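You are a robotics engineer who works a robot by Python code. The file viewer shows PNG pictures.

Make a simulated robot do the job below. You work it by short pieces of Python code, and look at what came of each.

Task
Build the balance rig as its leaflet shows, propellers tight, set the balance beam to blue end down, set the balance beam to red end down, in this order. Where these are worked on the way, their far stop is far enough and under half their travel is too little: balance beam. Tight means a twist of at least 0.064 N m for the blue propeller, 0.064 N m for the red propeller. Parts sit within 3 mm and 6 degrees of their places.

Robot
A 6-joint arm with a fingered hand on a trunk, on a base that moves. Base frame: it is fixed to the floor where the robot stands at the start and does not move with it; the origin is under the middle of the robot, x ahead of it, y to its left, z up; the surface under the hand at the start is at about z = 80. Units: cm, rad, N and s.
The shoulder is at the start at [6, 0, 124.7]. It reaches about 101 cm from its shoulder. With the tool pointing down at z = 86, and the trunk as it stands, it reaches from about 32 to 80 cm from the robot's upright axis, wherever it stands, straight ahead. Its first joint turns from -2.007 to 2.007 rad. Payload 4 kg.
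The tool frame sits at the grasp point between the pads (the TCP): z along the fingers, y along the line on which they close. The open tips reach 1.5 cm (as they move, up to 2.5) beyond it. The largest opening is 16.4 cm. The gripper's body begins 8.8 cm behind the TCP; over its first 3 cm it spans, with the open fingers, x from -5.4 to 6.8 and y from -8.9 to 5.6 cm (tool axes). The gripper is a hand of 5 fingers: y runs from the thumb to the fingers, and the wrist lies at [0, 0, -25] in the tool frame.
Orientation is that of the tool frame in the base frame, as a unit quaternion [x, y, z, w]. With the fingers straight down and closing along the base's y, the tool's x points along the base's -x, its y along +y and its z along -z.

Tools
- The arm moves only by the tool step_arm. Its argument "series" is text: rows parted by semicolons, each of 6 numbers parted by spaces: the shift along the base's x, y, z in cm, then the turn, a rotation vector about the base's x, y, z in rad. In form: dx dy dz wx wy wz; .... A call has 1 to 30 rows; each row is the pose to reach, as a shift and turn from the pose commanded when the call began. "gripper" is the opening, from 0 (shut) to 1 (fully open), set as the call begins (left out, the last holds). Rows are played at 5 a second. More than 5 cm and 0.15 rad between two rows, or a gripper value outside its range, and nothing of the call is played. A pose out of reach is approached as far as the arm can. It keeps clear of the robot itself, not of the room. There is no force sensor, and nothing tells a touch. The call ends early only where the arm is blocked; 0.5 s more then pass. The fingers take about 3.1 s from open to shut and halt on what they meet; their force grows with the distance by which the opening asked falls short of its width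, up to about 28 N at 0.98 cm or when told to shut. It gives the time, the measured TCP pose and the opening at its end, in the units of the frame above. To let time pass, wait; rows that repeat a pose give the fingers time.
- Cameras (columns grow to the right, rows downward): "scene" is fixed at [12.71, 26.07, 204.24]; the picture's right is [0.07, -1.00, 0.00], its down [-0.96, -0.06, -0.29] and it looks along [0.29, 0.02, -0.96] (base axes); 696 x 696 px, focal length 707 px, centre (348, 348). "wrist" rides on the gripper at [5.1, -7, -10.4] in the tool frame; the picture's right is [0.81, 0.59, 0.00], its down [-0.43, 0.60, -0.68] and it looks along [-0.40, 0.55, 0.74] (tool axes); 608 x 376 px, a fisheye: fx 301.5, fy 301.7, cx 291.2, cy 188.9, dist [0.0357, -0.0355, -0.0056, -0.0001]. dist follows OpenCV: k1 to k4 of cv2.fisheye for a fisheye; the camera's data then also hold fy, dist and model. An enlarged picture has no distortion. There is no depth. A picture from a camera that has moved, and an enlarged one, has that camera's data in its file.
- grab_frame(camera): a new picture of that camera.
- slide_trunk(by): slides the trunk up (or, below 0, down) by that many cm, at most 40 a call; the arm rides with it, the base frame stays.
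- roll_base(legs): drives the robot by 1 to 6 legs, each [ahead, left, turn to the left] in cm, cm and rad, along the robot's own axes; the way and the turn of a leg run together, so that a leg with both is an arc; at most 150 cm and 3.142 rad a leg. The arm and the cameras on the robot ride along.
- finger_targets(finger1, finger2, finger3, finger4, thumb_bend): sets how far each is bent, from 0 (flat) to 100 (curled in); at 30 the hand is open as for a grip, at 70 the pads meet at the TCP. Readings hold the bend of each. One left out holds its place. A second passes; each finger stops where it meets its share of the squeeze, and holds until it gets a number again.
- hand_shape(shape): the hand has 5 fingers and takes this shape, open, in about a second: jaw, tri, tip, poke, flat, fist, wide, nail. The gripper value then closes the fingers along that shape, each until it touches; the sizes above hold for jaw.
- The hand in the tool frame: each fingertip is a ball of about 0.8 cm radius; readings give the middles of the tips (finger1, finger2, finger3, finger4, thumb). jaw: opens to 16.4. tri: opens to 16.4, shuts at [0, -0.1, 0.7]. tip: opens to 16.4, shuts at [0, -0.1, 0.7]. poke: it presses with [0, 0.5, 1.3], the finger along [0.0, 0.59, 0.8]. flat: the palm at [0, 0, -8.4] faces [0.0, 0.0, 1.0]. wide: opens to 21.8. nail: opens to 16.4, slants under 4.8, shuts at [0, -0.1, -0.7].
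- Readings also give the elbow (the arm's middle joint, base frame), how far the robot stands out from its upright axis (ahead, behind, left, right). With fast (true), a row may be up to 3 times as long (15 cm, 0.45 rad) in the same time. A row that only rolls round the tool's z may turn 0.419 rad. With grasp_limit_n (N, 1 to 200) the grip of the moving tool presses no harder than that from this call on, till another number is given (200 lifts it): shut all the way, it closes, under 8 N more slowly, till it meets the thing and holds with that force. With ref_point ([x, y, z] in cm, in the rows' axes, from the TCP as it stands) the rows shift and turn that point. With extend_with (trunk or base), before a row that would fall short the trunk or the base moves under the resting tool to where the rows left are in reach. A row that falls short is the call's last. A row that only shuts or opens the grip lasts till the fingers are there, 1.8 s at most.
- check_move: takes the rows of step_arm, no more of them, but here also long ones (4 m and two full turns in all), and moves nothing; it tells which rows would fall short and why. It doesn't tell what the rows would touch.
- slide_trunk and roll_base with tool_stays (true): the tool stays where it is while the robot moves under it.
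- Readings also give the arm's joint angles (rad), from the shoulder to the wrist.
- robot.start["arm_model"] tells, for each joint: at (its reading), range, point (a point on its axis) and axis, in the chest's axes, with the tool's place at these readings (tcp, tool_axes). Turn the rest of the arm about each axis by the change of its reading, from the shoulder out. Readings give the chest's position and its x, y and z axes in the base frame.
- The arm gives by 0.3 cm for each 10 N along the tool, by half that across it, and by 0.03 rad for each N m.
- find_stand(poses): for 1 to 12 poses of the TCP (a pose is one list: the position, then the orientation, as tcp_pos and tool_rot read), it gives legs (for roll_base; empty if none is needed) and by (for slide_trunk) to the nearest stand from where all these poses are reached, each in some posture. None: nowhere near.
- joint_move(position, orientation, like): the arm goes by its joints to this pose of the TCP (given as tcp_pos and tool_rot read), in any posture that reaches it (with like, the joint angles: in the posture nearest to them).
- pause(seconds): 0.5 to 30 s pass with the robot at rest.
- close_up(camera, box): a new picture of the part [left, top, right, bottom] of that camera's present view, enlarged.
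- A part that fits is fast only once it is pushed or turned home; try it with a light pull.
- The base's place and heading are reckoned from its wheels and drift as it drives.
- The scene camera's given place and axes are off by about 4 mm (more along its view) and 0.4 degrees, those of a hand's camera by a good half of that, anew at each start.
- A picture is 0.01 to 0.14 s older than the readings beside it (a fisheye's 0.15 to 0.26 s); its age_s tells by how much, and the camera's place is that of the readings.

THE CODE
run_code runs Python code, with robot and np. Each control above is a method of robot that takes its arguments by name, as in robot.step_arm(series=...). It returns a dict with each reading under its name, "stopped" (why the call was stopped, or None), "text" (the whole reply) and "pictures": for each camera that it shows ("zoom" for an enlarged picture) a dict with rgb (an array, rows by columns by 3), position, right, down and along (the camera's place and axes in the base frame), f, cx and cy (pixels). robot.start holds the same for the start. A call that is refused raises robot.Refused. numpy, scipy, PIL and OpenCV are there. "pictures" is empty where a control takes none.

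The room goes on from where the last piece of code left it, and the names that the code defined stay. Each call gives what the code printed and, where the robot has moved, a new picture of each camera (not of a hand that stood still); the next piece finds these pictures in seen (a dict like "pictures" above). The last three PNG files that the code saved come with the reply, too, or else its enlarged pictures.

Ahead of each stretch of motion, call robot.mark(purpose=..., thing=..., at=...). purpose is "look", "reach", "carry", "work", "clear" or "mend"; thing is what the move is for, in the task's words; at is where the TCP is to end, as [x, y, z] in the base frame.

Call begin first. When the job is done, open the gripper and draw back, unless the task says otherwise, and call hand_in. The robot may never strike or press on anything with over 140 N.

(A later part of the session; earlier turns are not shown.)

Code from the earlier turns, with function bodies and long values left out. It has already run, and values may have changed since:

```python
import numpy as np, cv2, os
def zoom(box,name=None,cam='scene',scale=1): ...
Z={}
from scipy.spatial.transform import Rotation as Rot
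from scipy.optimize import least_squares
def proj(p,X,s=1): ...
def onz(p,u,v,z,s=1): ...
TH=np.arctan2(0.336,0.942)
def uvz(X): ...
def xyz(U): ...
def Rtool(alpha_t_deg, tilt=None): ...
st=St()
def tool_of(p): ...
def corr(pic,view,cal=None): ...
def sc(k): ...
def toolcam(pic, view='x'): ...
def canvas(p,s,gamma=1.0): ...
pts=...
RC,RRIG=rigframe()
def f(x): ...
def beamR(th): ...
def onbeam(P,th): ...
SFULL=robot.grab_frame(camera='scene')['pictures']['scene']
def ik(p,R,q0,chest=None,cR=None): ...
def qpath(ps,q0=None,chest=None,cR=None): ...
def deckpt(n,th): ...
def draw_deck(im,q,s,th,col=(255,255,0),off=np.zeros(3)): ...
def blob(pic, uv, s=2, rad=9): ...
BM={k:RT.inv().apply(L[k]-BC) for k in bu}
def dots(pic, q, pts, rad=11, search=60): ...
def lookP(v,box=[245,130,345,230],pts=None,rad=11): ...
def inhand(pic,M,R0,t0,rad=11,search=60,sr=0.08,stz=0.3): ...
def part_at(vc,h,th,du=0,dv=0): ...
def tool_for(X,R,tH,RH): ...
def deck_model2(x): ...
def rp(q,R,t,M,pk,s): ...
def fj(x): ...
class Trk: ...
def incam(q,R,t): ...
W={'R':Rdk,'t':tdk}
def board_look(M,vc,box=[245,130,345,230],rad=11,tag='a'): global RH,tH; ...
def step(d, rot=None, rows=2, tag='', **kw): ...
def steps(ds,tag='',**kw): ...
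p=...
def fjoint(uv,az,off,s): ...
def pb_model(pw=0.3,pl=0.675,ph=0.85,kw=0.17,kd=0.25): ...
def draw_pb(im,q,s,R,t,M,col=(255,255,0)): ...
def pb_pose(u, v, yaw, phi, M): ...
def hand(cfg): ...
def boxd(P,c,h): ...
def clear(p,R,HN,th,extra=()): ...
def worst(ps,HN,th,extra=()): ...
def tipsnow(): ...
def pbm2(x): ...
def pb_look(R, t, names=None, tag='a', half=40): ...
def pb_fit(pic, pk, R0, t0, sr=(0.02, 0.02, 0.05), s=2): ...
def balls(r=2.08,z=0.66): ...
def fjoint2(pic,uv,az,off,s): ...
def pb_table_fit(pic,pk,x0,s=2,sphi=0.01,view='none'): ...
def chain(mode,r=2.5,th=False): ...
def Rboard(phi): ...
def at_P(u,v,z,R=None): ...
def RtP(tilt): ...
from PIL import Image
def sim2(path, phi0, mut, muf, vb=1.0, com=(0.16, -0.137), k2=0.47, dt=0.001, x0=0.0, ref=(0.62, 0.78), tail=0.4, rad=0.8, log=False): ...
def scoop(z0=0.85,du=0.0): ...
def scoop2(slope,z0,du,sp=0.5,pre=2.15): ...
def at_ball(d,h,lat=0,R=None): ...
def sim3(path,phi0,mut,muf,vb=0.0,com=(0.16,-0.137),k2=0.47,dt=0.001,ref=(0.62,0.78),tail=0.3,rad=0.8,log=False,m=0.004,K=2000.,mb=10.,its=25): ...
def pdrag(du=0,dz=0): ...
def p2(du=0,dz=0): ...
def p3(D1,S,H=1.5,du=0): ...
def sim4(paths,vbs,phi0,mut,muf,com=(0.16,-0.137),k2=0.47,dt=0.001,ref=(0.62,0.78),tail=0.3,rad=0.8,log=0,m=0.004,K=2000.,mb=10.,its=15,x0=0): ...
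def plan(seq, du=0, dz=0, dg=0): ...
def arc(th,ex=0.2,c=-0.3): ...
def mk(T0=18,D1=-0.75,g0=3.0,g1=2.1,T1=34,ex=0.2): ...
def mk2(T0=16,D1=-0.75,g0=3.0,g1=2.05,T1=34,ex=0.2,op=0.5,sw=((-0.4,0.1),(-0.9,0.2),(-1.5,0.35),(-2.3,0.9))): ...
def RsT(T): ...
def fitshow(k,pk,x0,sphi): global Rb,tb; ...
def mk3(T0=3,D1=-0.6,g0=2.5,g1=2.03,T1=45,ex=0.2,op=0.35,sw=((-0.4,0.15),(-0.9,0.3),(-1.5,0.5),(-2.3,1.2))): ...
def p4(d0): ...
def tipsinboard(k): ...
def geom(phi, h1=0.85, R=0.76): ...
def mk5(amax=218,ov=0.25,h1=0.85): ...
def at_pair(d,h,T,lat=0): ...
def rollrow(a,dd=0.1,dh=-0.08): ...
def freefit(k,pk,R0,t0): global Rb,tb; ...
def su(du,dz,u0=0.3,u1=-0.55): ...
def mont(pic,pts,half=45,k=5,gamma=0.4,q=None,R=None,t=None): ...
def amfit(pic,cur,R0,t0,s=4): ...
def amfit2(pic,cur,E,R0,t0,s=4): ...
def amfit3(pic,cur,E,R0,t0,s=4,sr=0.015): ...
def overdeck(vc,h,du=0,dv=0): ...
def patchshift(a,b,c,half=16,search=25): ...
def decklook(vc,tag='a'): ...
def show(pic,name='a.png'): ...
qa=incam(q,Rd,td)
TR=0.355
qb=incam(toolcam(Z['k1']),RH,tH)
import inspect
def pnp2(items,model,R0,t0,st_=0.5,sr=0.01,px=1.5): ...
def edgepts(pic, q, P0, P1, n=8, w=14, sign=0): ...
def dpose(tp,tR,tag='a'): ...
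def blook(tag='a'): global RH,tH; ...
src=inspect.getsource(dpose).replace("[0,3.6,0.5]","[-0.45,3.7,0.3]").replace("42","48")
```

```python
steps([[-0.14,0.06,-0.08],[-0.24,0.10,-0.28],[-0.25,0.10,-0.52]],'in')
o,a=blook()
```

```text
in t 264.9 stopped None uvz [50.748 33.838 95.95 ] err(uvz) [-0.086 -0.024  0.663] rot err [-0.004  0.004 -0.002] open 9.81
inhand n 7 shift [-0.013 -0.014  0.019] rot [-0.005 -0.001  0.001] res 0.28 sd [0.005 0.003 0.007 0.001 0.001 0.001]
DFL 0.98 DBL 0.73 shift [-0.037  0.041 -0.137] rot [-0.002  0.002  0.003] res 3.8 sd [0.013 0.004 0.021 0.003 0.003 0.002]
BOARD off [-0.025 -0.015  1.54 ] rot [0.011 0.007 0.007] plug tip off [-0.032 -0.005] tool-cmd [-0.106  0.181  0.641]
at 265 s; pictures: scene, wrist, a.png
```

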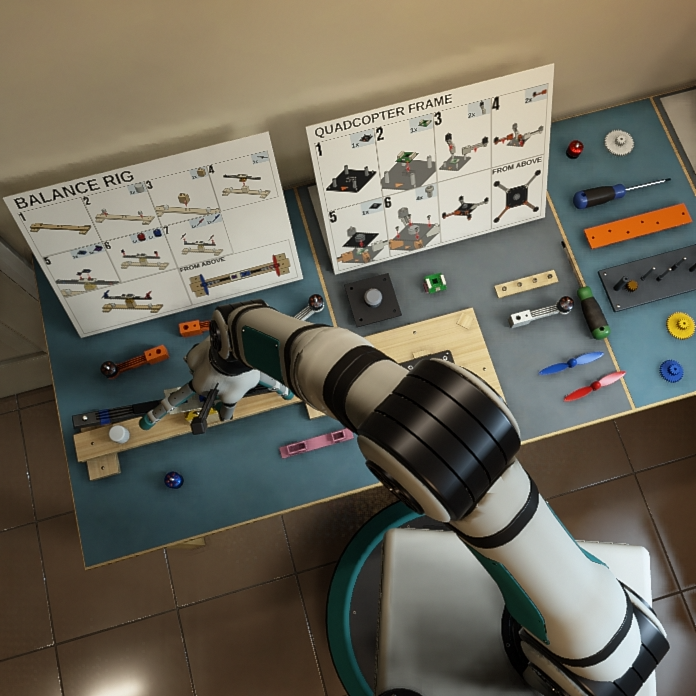

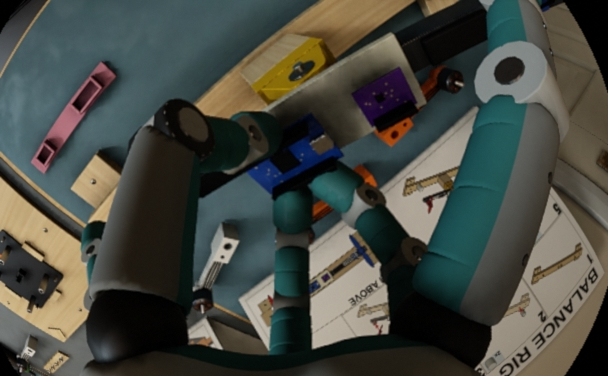

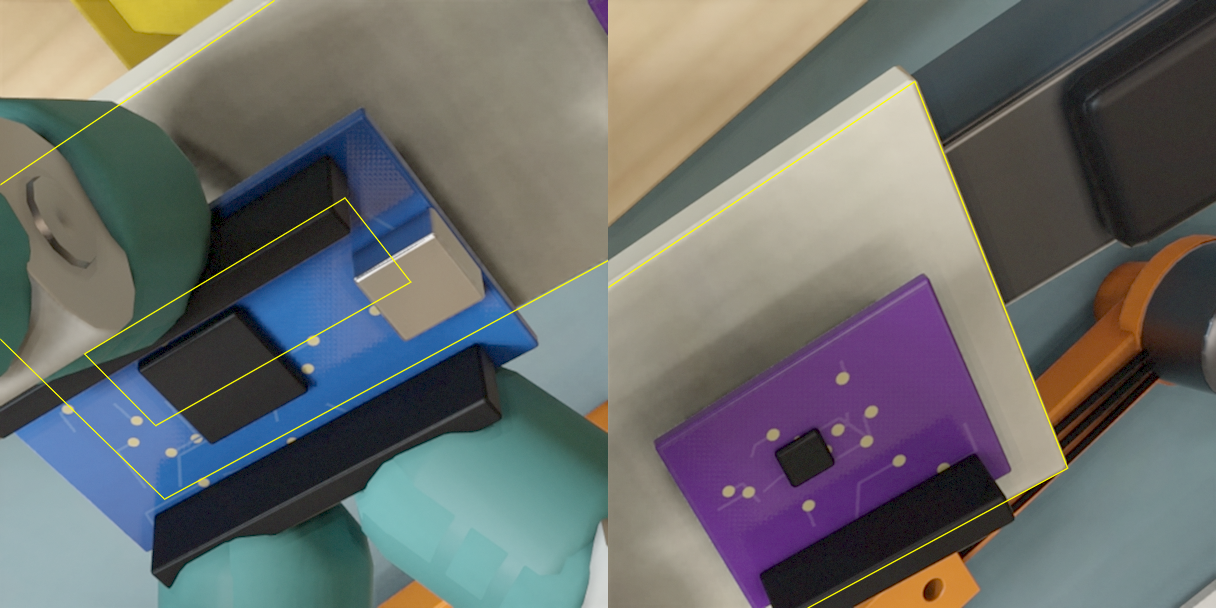

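```python
zoom([50,245,130,305],'a.png',scale=1.5); zoom([185,255,305,305],'b.png',scale=2); zoom([95,280,175,325],'c.png',scale=1.5)
print(list(Z))
```

```text
['beamR', 'boards', 'post', 'w0', 'beamL', 'props', 'hand', 'redm', 'wfull', 'w0_jig', 'w0_red', 'w0_prop', 's_jig', 's_jig2', 's_rigR', 's_rigC', 's_rigL', 'h1', 'h1s', 'h1o', 's_or', 'h1t', 'h2', 'h2s', 'h3', 'h3s', 'h4s', 'h4sL', 'h4', 'h5s', 'h5sL', 'h5', 'thr', 'h6', 'p1', 'p1w', 'p2', 'p2b', 'p2w', 'p2c', 'p3w', 'p3', 'p3z', 'p4w', 'p4', 'p5w', 'p5', 'p6w', 'p6', 'p7w', 'p7', 'g1', 'post2', 'stopR', 'g2', 'l1w', 'l1', 'l1c', 'l2w', 'l2', 'l3w', 'l3', 'l4w', 'l4', 'l4z', 'l5w', 'l5', 'l6w', 'l6', 'l7w', 'l7', 'l8w', 'l8', 'q1', 'stopL', 'q2', 'q3', 'c1', 'c1w', 'c1b', 'c1l', 'c2', 'c2w', 'c2l', 'c3w', 'c3l', 'c3', 'c4w', 'c4l', 'c4', 'c5w', 'c5l', 'c5', 'c6w', 'c6l', 'c6', 'beam2', 'beam2R', 'beam2L', 'c7w', 'c7l', 'c7', 'b1', 'b1w', 'postS', 'b2', 'b3', 'd1', 'd1s', 'd1sC', 'd1sL', 'd1sR', 'd1z', 'd2', 'd2z', 'd2sC', 'd2sL', 'd2sR', 'd2qa', 'd2qL', 'd2qR', 'd3', 'd3z', 'd3sC', 'd3sL', 'd3sR', 'd3qa', 'd3qL', 'd3qR', 'd4', 'd4z', 'd4sC', 'd4sL', 'd4sR', 'd4qa', 'd4qL', 'd4qR', 'd5', 'd5z', 'd5sC', 'd5sL', 'd5sR', 'd5qa', 'd5qL', 'd5qR', 'd6', 'd6z', 'd6sC', 'd6sL', 'd6sR', 'd6qa', 'd6qL', 'd6qR', 'd7', 'd7z', 'd7sC', 'd7sL', 'd7sR', 'd7qa', 'd7qL', 'd7qR', 'sockL', 'sockS', 'leaf5', 'leafA', 'deck', 'eL', 'eR', 'e2L', 'e2R', 'deck2', 'f1', 'e3L', 'e3R', 'e3C', 'f1z', 'f1b', 'f2z', 'f3z', 'f4z', 'g1z', 'g1w', 'g1a', 'g1b', 'e4R', 'm1', 'm1w', 's_or2', 'm2', 'm2o', 'm3w', 'm3', 'm4', 'm5', 'm6', 'm6w', 'm6s', 'm7', 'm8', 'm8w', 'm9', 'm10', 'm11', 'm12', 'n1', 'n2', 'n3', 'o1', 'o2', 'o3', 'o4', 'o5', 'o6', 'o7', 'o8', 'o9', 'o10', 'o11', 'o12', 'o13', 'o14', 'o15', 'o16', 'o17', 'o18', 'o19', 'o20', 'o21', 'o22',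 'o23', 'o24', 'o25', 'o26', 'o27', 'o28', 'o29', 'o30', 'o31', 'o32', 'o33', 'o34', 'o35', 'o36', 'o40', 'e5L', 'k1', 'k2', 'bA', 'bB', 'pB']
at 265 s; pictures: a.png, b.png, c.png
```

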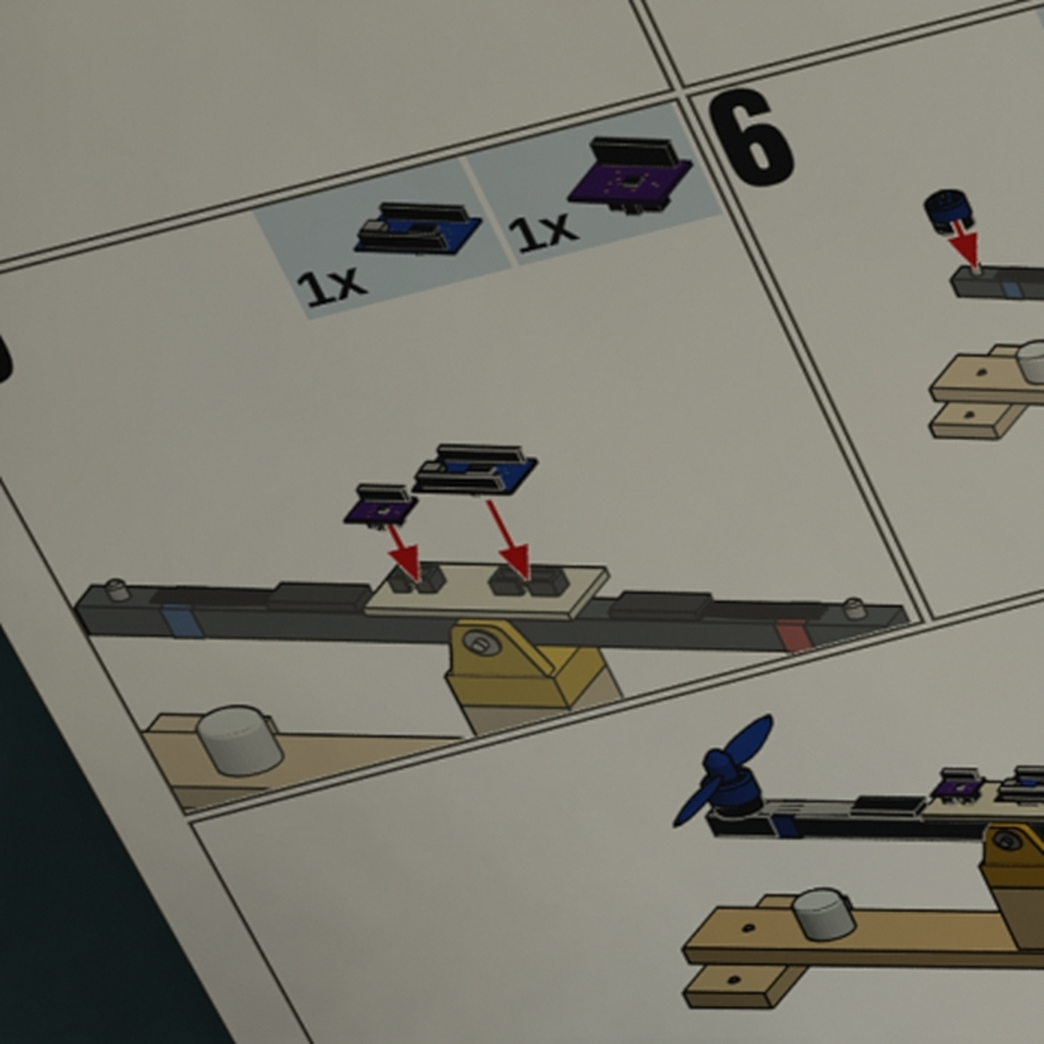

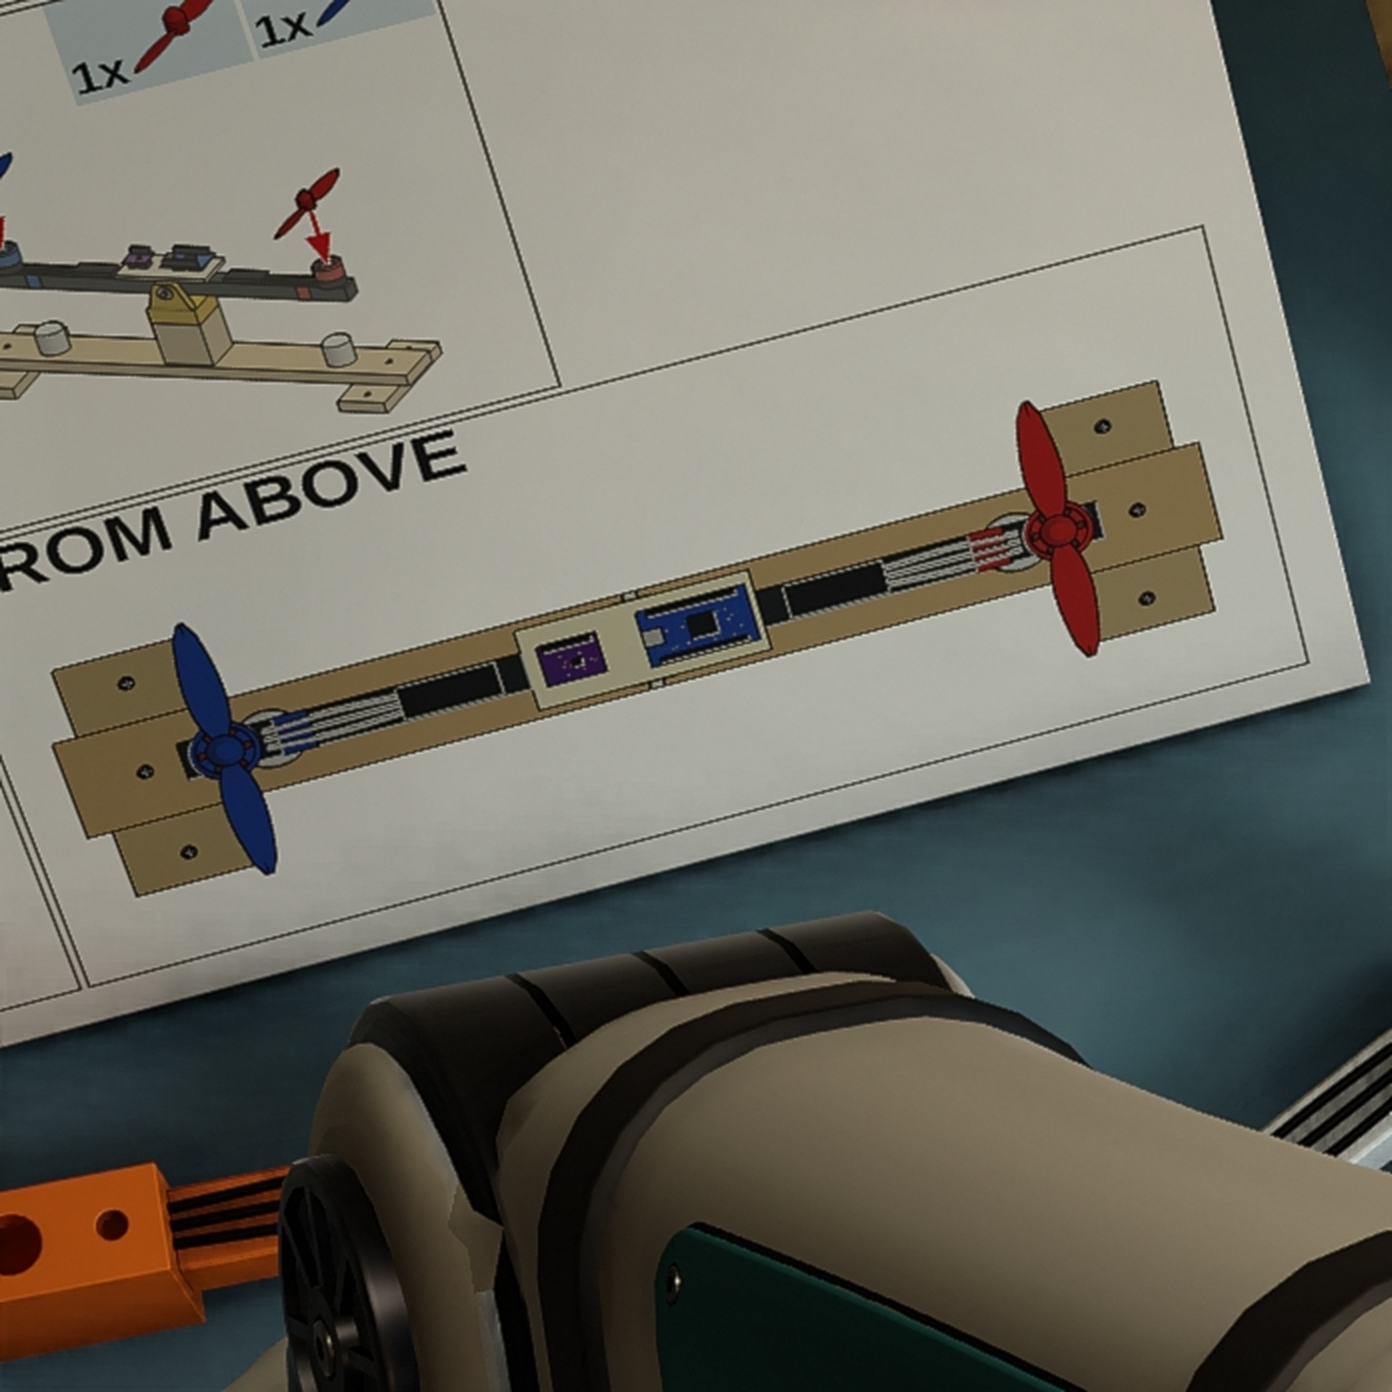

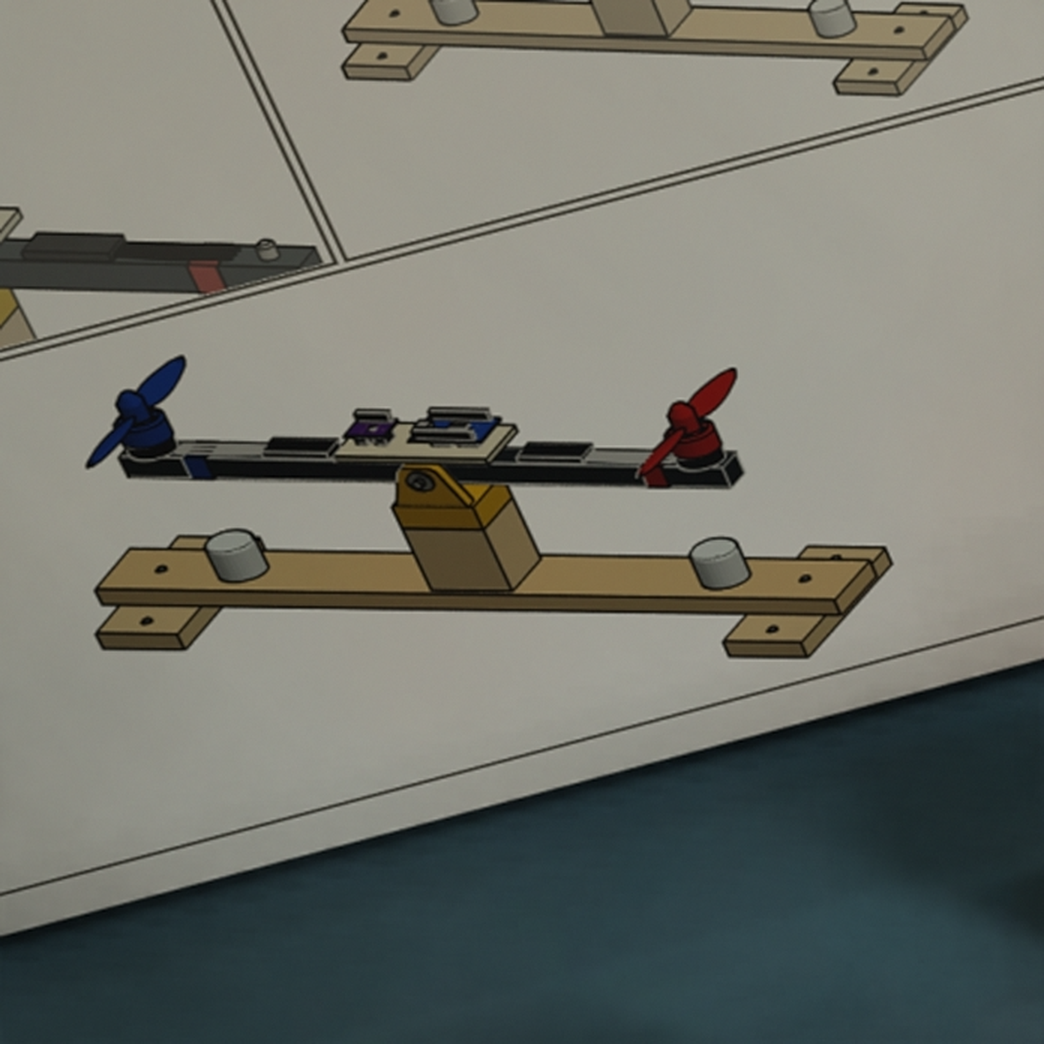

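```python
steps([[0,0,-0.14],[0,0,-0.28],[0,0,-0.4]],'in')
o,a=blook()
```

```text
in t 265.6 stopped None uvz [50.739 33.904 95.5  ] err(uvz) [-0.095 -0.096  0.589] rot err [-0.004  0.001 -0.002] open 9.81
inhand n 7 shift [ 0.013  0.001 -0.002] rot [-0.004 -0.001 -0.002] res 0.21 sd [0.005 0.003 0.007 0.001 0.001 0.001]
DFL 0.97 DBL 0.75 shift [ 0.03  -0.063 -0.101] rot [-0.002  0.002  0.004] res 5.3 sd [0.013 0.003 0.02  0.003 0.003 0.002]
BOARD off [-0.035 -0.018  1.129] rot [0.008 0.008 0.005] plug tip off [-0.042 -0.011] tool-cmd [-0.129  0.177  0.631]
at 266 s; pictures: scene, wrist, a.png
```

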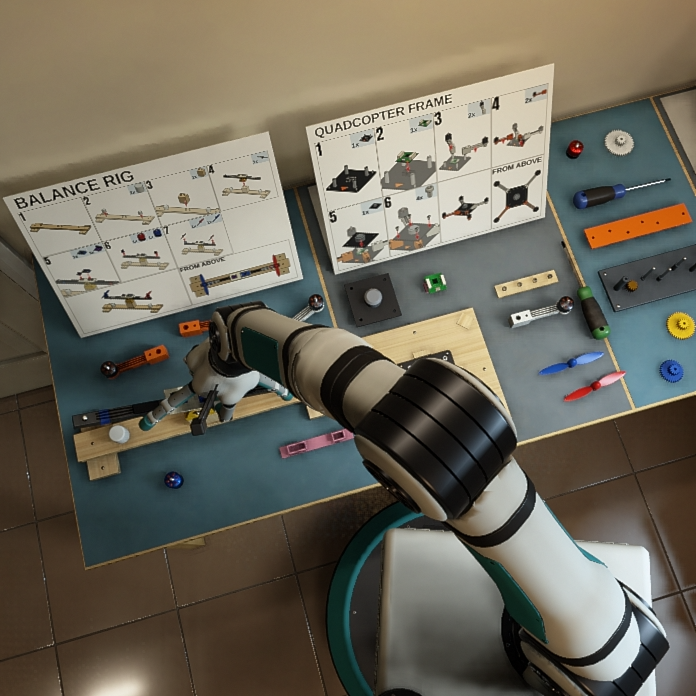

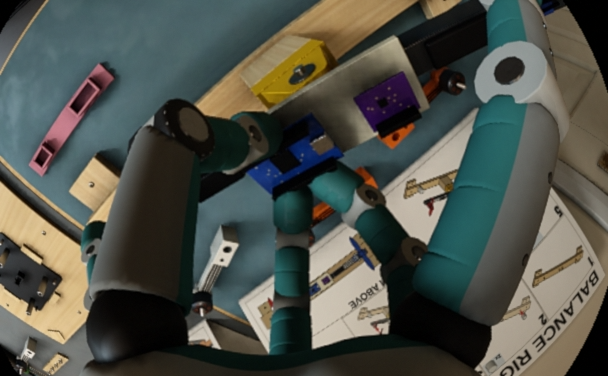

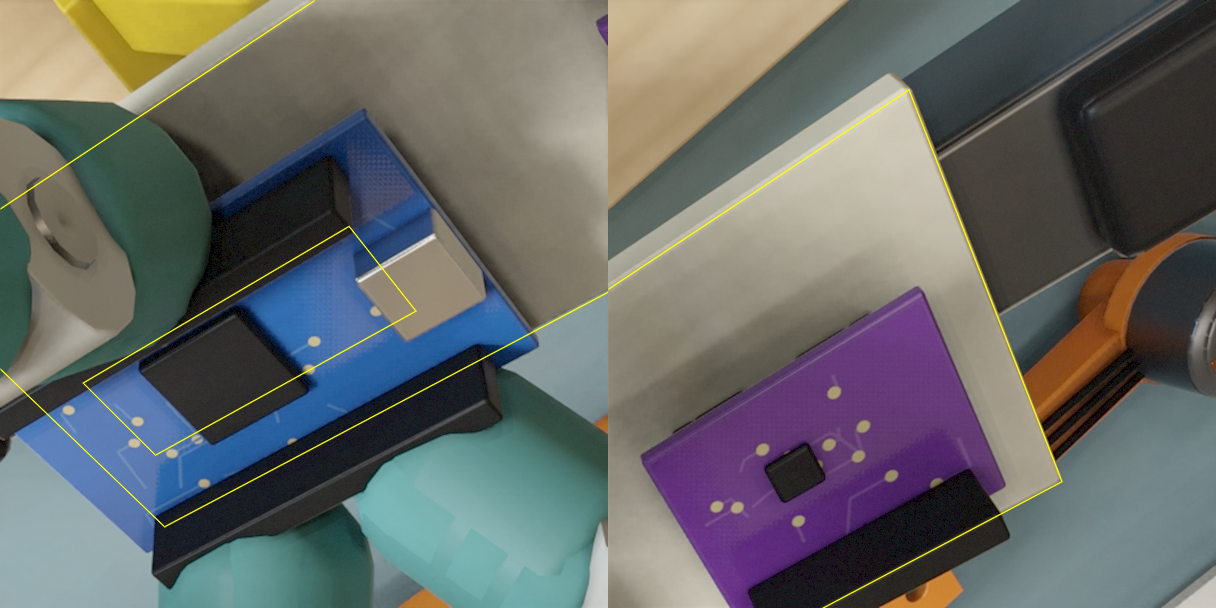

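```python
steps([[0,0,-0.17],[0,0,-0.34],[0,0,-0.5]],'home')
o,a=blook()
```

```text
home t 266.3 stopped None uvz [50.721 33.943 95.45 ] err(uvz) [-0.115 -0.23   1.008] rot err [-0.004  0.     0.   ] open 9.81
inhand n 7 shift [ 0.014 -0.007  0.045] rot [-0.008  0.002 -0.   ] res 0.26 sd [0.005 0.003 0.007 0.001 0.001 0.001]
DFL 0.97 DBL 0.79 shift [-0.009 -0.034  0.022] rot [-0.002  0.002  0.002] res 6.1 sd [0.014 0.003 0.02  0.003 0.003 0.002]
BOARD off [-0.034 -0.017  1.11 ] rot [-0.     0.006  0.005] plug tip off [-0.04  -0.017] tool-cmd [-0.145  0.185  1.068]
at 266 s; pictures: scene, wrist, a.png
```

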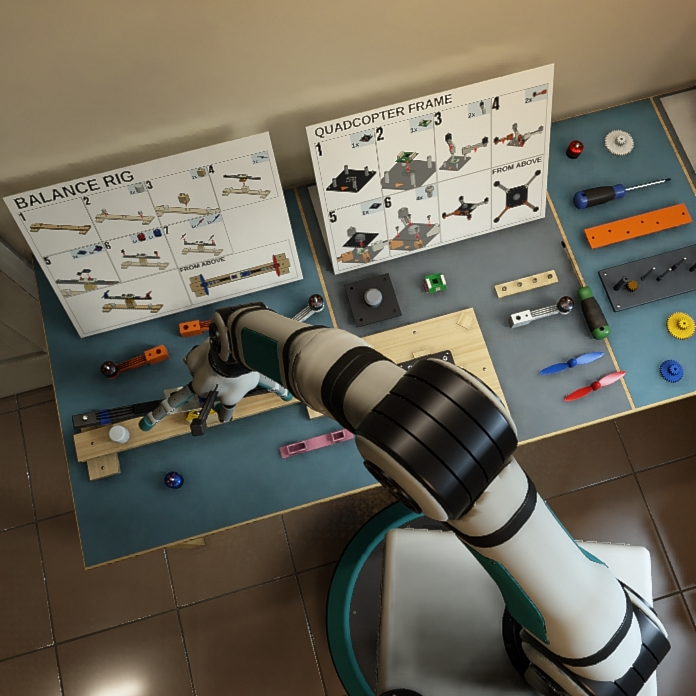

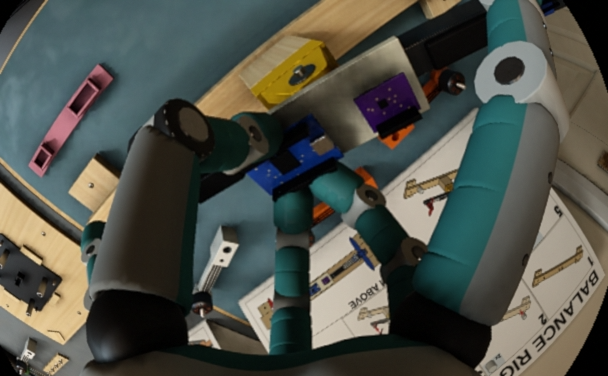

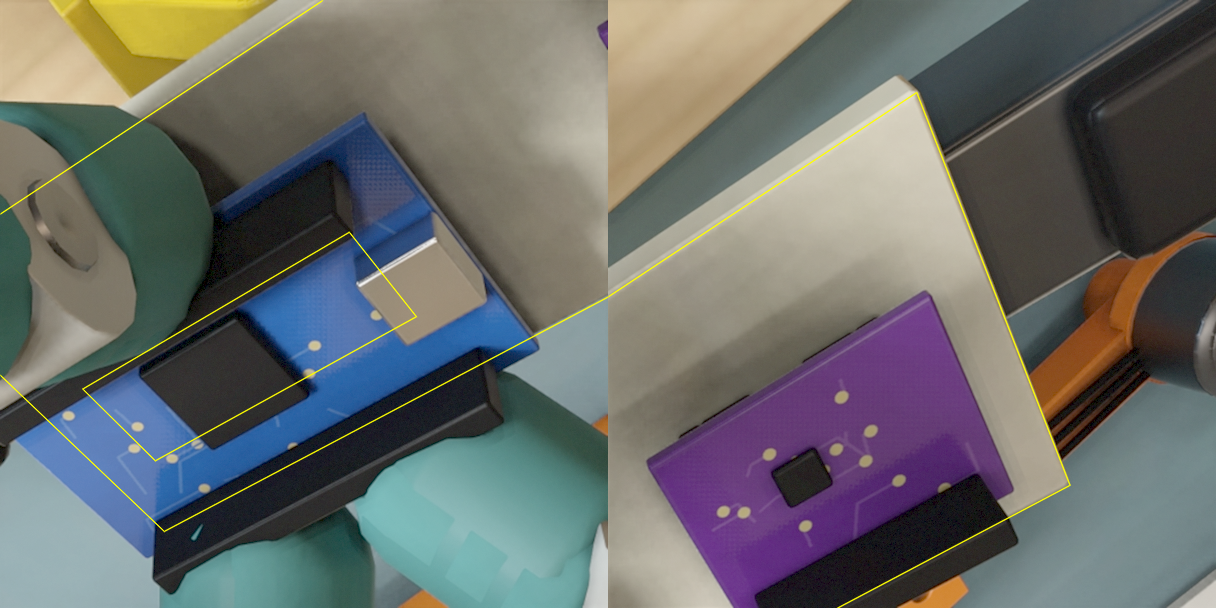

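```python
Z['q0a']=zoom([245,95,355,205],cam='wrist'); tp,tR=tool_of(Z['q0a']); R0_,t0_,Z['q0b']=dpose(tp,tR)
robot.mark(purpose='clear',thing='blue board',at=[float(x) for x in st.p+W['R'].apply([0,0,6])])
steps([[0,0,0.5],[0,0,0.9]],'ease')
r=steps([[0,0,0.02],[0,0,0.05],[0,0,0.1],[0,0,0.3],[0,0,1.0],[0,0,2.2],[0,0,3.6],[0,0,5.0]],'rise',gripper=0.34)
print(r['fingertips'],r['bend'])
Z['q1a']=zoom([265,45,375,155],cam='wrist'); Image.fromarray(canvas(Z['q1a'],1.5,0.6)).save('a.png')
am=robot.start['arm_model']; print(am)
```

```text
DFL 0.97 DBL 0.79 shift [-0.008 -0.034  0.021] rot [-0.001  0.002  0.002] res 6.2 sd [0.014 0.003 0.02  0.003 0.003 0.002]
ease t 267.2 stopped None uvz [50.724 33.92  95.52 ] err(uvz) [-0.11   0.058  0.233] rot err [-0.004  0.004 -0.002] open 9.81
rise t 270.2 stopped None uvz [ 50.771  32.057 100.31 ] err(uvz) [-0.051 -0.08   0.331] rot err [-0.005  0.002 -0.002] open 5.62
[[11.28, -3.64, -1.14], [1.96, 2.93, 0.53], [-2.15, 2.85, 0.67], [-11.28, -3.53, -1.09], [0.08, -3.5, 0.65]] [0.0, 57.0, 57.0, 0.0, 56.0]
{'at': [0.18396, 0.20298, 0.0, 1.99753, -0.00017, 0.94108, -1.75458], 'range': [[-1.95477, 1.95477], [-0.31416, 2.70526], [0.0, 0.0], [0.03491, 2.56563], [-2.86234, 2.86234], [-1.41372, 1.41372], [-3.00197, 3.00197]], 'point': [[5.87, -0.07, -9.96], [5.86, -0.07, 0.04], [7.95, -0.47, 10.41], [16.57, -2.09, 33.82], [29.11, -4.42, 29.36], [50.96, -8.48, 13.19], [50.97, -8.47, 6.19]], 'axis': [[0.0011, 0.0006, -1.0], [0.1829, 0.9831, 0.0008], [0.0, 0.0, 0.0], [0.1829, 0.9831, 0.0008], [0.7952, -0.1475, -0.5881], [0.1829, 0.9831, 0.0007], [0.0012, 0.0005, -1.0]], 'slides': [False, False, False, False, False, False, False], 'tcp': [50.99, -8.46, -11.81], 'tool_axes': [[-1.0, 0.0, -0.0012], [0.0, 1.0, 0.0005], [0.0012, 0.0005, -1.0]]}
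at 270 s; pictures: scene, wrist, a.png
```

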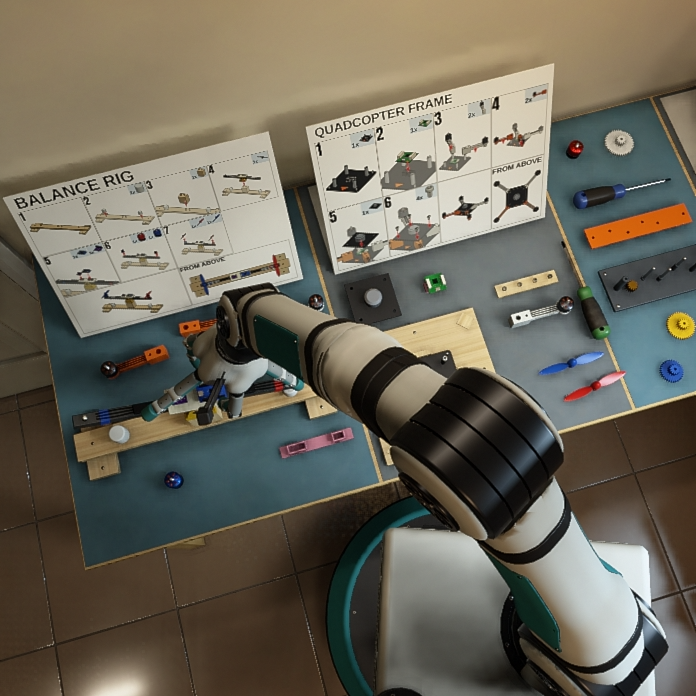

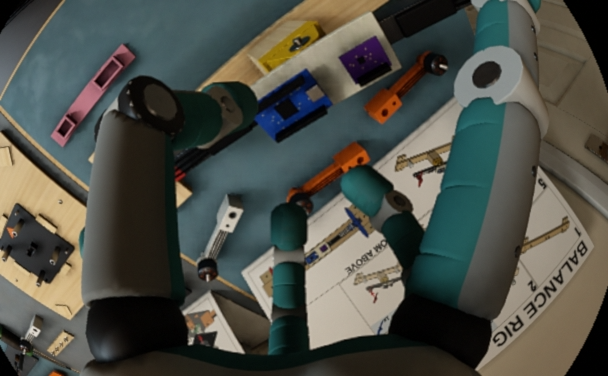

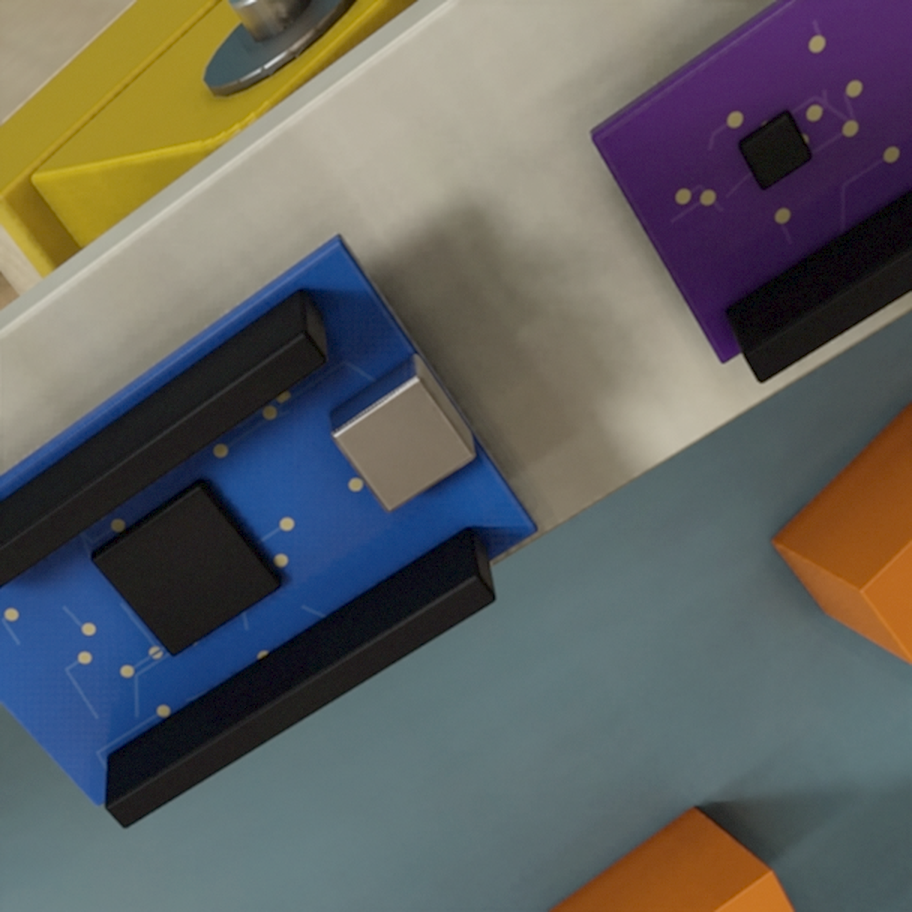

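```python
tp,tR=tool_of(Z['q1a']); R1_,t1_,pb=dpose(tp,tR)
qa=incam(toolcam(Z['q0a']),R0_,t0_); qb=incam(toolcam(Z['q1a']),R1_,t1_)
pts={k:v+[-0.034,-2.225,1.11] for k,v in BM.items()}
da=dots(Z['q0a'],qa,pts,9,20); db=dots(Z['q1a'],qb,pts,7,30)
for k in da:
    if k in db:
        s=least_squares(lambda X:np.r_[proj(qa,X)-da[k],proj(qb,X)-db[k]],pts[k]); print(k,s.x-BM[k]-[0,-2.208,0],np.abs(s.fun).max().round(2))
Z['rm2']=zoom([556,130,596,170],'a.png',scale=1.2)
Z['rmw']=zoom([490,50,696,256],'b.png',scale=1.3)
p=zoom([250,440,696,696]); Image.fromarray(canvas(p,1.5,0.6)).save('c.png')
print(robot.find_stand(poses=[list(xyz([83.1,-43.75,81.5]))+list(Rtool(-60).as_quat()),list(xyz([83.1,-43.75,92]))+list(Rtool(-60).as_quat())])['text'])
```

```text
Traceback (most recent call last):
  File "code266", line 1, in <module>
    tp,tR=tool_of(Z['q1a']); R1_,t1_,pb=dpose(tp,tR)
                                        ~~~~~^^^^^^^
  File "code2", line 2, in zoom
    r=robot.close_up(camera=cam, box=box)
Refused: -5 is not a number from 0 to 376
at 270 s; pictures: none, as the robot has not moved
```

```python
exec(src.replace("s_>0.7","s_>0.85").replace("; pb=zoom","; c=np.clip(c,49,[559,327]); pb=zoom"))
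tp,tR=tool_of(Z['q1a']); R1_,t1_,pb=dpose(tp,tR)
qa=incam(toolcam(Z['q0a']),R0_,t0_); qb=incam(toolcam(Z['q1a']),R1_,t1_)
pts={k:v+[-0.034,-2.225,1.11] for k,v in BM.items()}
da=dots(Z['q0a'],qa,pts,9,20); db=dots(Z['q1a'],qb,pts,7,30)
for k in da:
    if k in db:
        s=least_squares(lambda X:np.r_[proj(qa,X)-da[k],proj(qb,X)-db[k]],pts[k]); print(k,s.x-BM[k]-[0,-2.208,0],np.abs(s.fun).max().round(2))
Z['rm2']=zoom([556,130,596,170],'a.png',scale=1.2)
Z['rmw']=zoom([490,50,696,256],'b.png',scale=1.3)
p=zoom([250,440,696,696]); Image.fromarray(canvas(p,1.5,0.6)).save('c.png')
print(robot.find_stand(poses=[[float(x) for x in list(xyz([83.1,-43.75,z]))+list(Rtool(-60).as_quat())] for z in (81.5,92)])['text'])
```

```text
DFL 0.83 DBL 0.93 shift [-0.045 -0.109  0.189] rot [0.    0.001 0.001] res 0.5 sd [0.015 0.003 0.031 0.002 0.002 0.001]
bp2 [ 0.069 -0.106  0.956] 0.29
bp3 [ 0.075 -0.11   0.952] 0.35
bp4 [ 0.049 -0.068  0.979] 0.12
bp5 [ 0.078 -0.107  0.949] 0.26
bp6 [ 0.089 -0.105  0.942] 0.26
bp8 [ 0.058 -0.078  0.967] 0.2
legs: [[30.0, -7.5, 0.0]]
by: 0.0
at 270 s; pictures: scene, wrist, a.png, b.png, c.png
```

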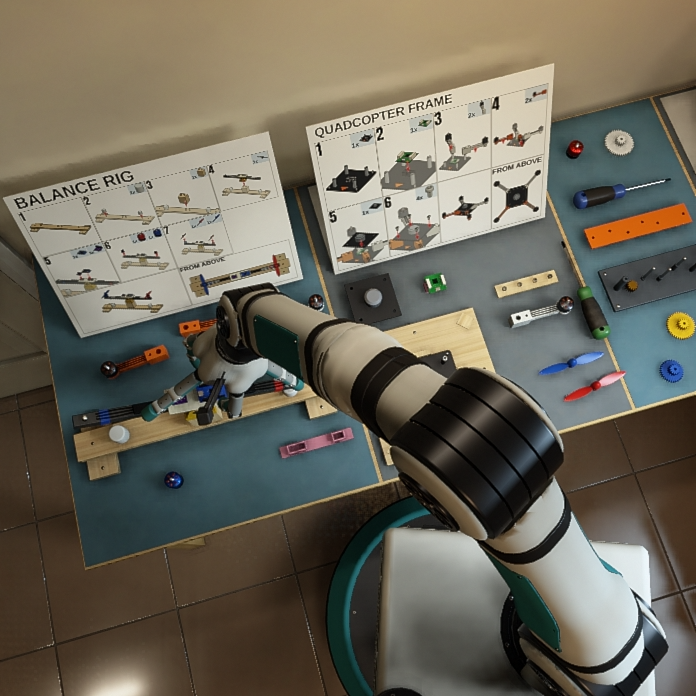

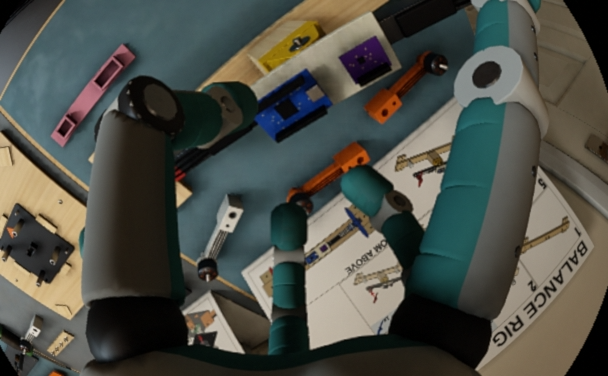

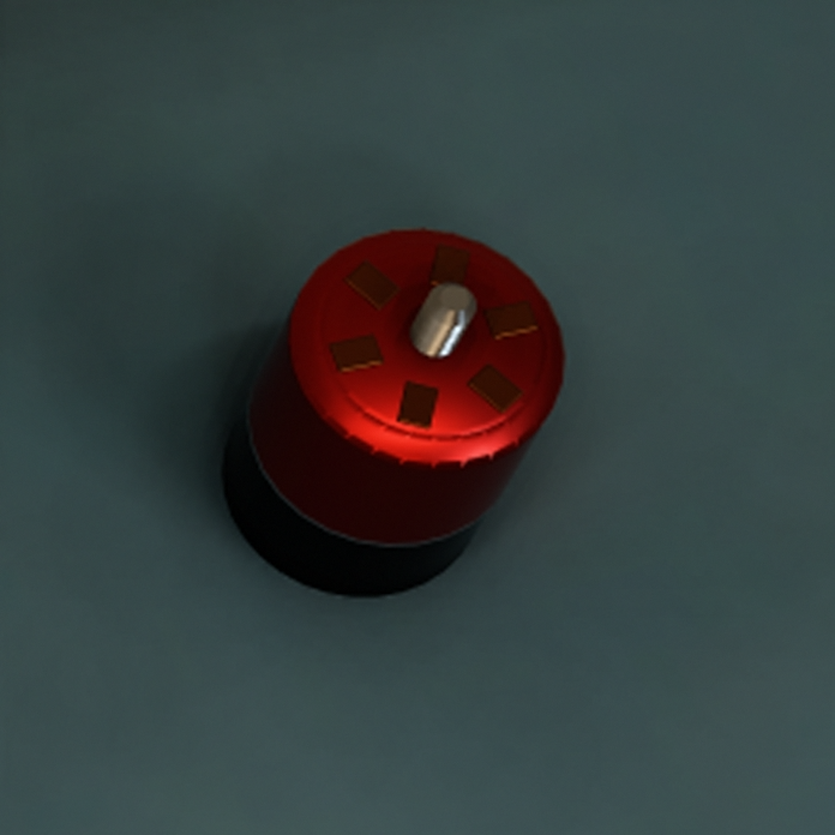

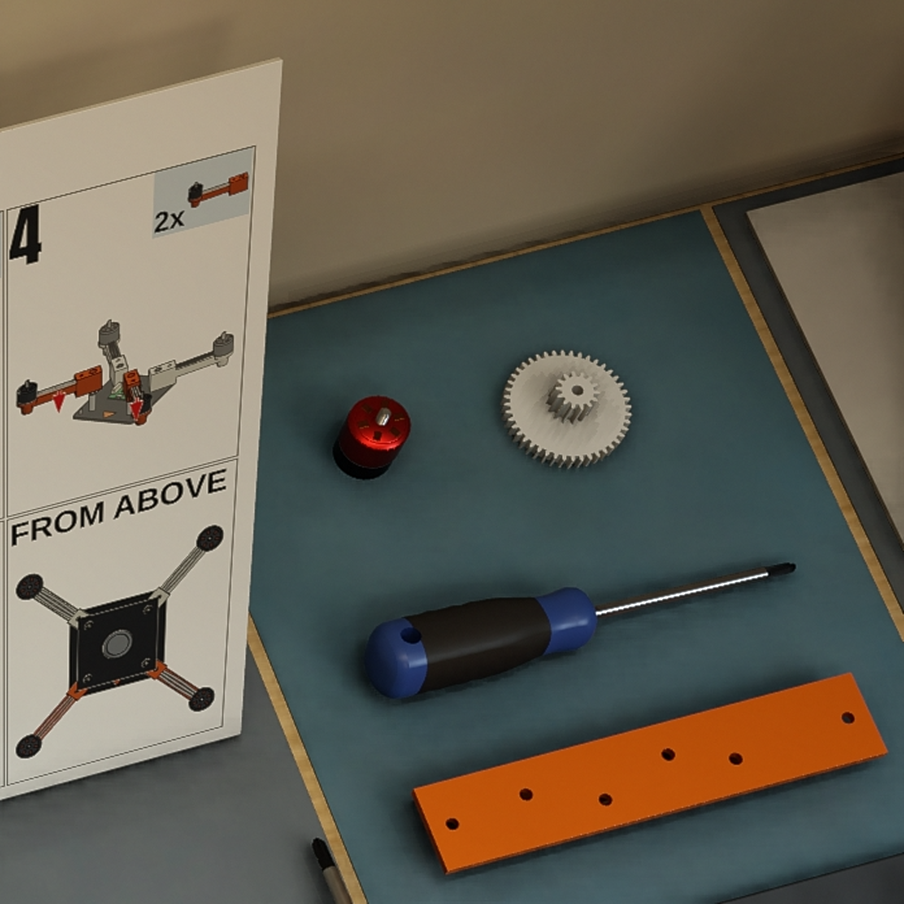

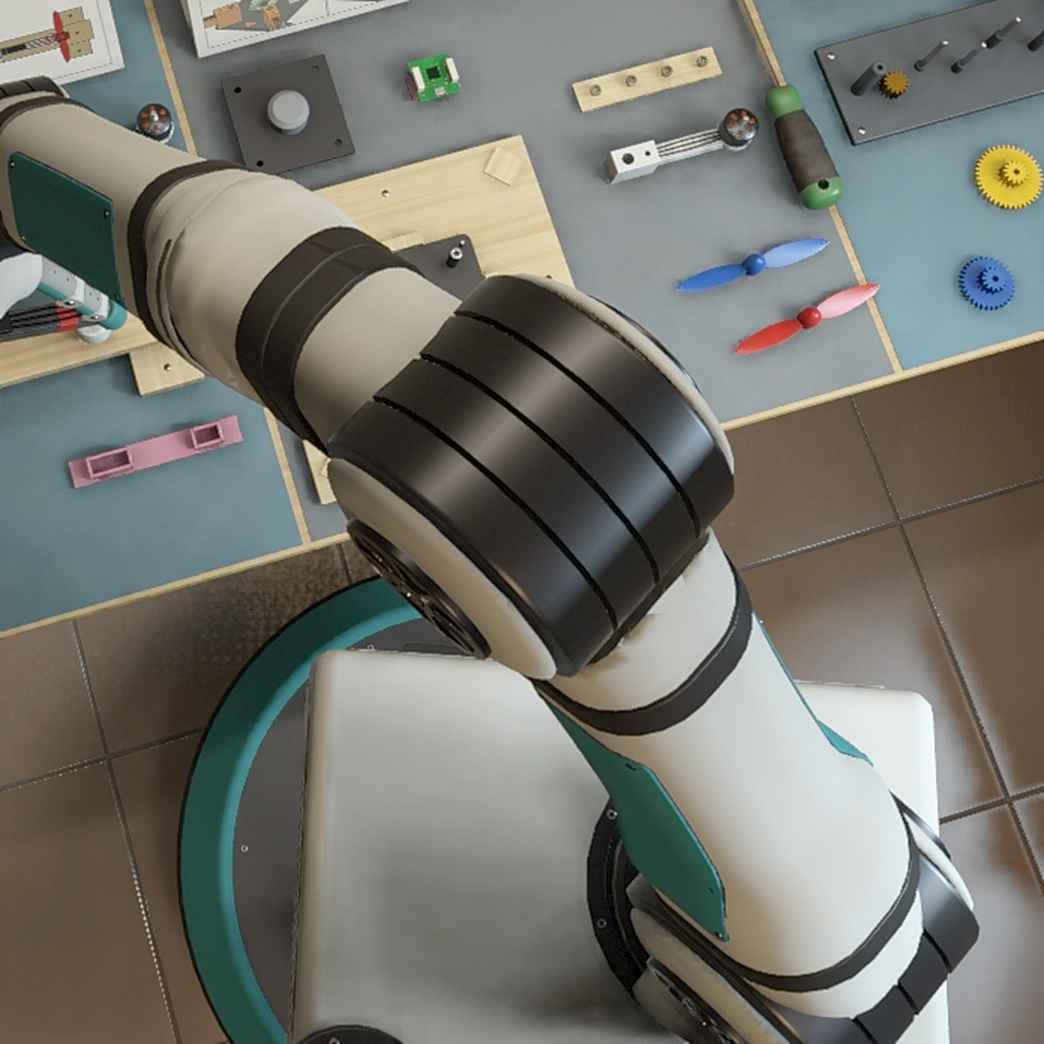

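```python
S0=corr(robot.grab_frame(camera='scene')['pictures']['scene'],'S')
for z in(110,114,116):
    print(z,[np.round(onz(S0,u,v,z),1).tolist() for u,v in((385,528),(650,545),(378,690))])
for z in(10,20,30): print(z,[np.round(onz(S0,u,v,z),1).tolist() for u,v in((326,620),(410,499),(360,690))])
print('table edge',[uvz(onz(S0,u,v,80)).round(1).tolist() for u,v in((86,568),(383,483),(634,411),(696,393))])
print('floor seen to',[uvz(onz(S0,u,v,0)).round(1).tolist() for u,v in((86,571),(383,486),(634,414),(696,396))])
print('leaflet bottom right',uvz(onz(S0,545,217.5,80.04)),'wall',uvz(onz(S0,600,110,80.04)))
for z in(95,100,105,108,110): print(z,uvz(onz(S0,554.3,63.5,z)))
q=sc('rm2')
print('motor top',uvz(onz(q,427/1.2,338/1.2,82.55)),'shaft',uvz(onz(q,453/1.2,297/1.2,83.35)),'base',uvz(onz(q,350/1.2,485/1.2,80.04)))
```

```text
110 [[16.4, 21.6, 110.0], [16.6, -12.3, 110.0], [-2.6, 21.4, 110.0]]
114 [[16.3, 21.8, 114.0], [16.5, -10.7, 114.0], [-2.0, 21.6, 114.0]]
116 [[16.2, 21.9, 116.0], [16.4, -9.9, 116.0], [-1.6, 21.7, 116.0]]
10 [[-3.5, 30.7, 10.0], [28.4, 10.5, 10.0], [-19.3, 21.0, 10.0]]
20 [[-2.7, 30.5, 20.0], [27.6, 11.3, 20.0], [-17.6, 21.2, 20.0]]
30 [[-1.8, 30.2, 30.0], [26.8, 12.1, 30.0], [-16.0, 21.5, 30.0]]
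table edge [[30.7, 63.1, 80.0], [30.7, 11.2, 80.0], [30.7, -35.3, 80.0], [30.7, -47.3, 80.0]]
floor seen to [[36.4, 90.9, 0.0], [36.3, 5.6, 0.0], [36.3, -70.9, 0.0], [36.4, -90.6, 0.0]]
leaflet bottom right [ 70.703 -33.249  80.04 ] wall [ 90.266 -52.295  80.04 ]
95 [ 93.277 -39.123  95.   ]
100 [ 89.944 -36.394 100.   ]
105 [ 86.611 -33.665 105.   ]
108 [ 84.612 -32.027 108.   ]
110 [ 83.279 -30.936 110.   ]
motor top [ 82.531 -43.43   82.55 ] shaft [ 82.495 -43.432  83.35 ] base [ 82.404 -43.361  80.04 ]
at 270 s; pictures: none, as the robot has not moved
```

```python
Image.fromarray(canvas(SFULL,1.3,0.55)).save('a.png')
print([k for k in Z if Z[k]['rgb'].shape[0]==376])
UB,VB=7.5,-27.
cR=Rot.from_rotvec([0,0,TH]); ch=xyz([UB,VB,124.7])+cR.apply([0.12,0.2,0])
q0=np.array([0.2,0.9,0,1.0,0,1.2,-1.0])
for P,R in((xyz([82.5,-43.43,81.9]),Rtool(0)),(xyz([82.5,-43.43,92]),Rtool(0)),(onbeam([0,-16.816,2.9],TR),beamR(TR)*RRIG.inv()*Rtool(0))):
    q,e=ik(P,R,q0,ch,cR); print(q,e)
Image.fromarray(canvas(seen['wrist'],1.5,0.55)).save('b.png')
```

```text
Traceback (most recent call last):
  File "code269", line 2, in <module>
    print([k for k in Z if Z[k]['rgb'].shape[0]==376])
                           ~~~~^^^^^^^
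TypeError: 'NoneType' object is not subscriptable
at 270 s; pictures: a.png
```

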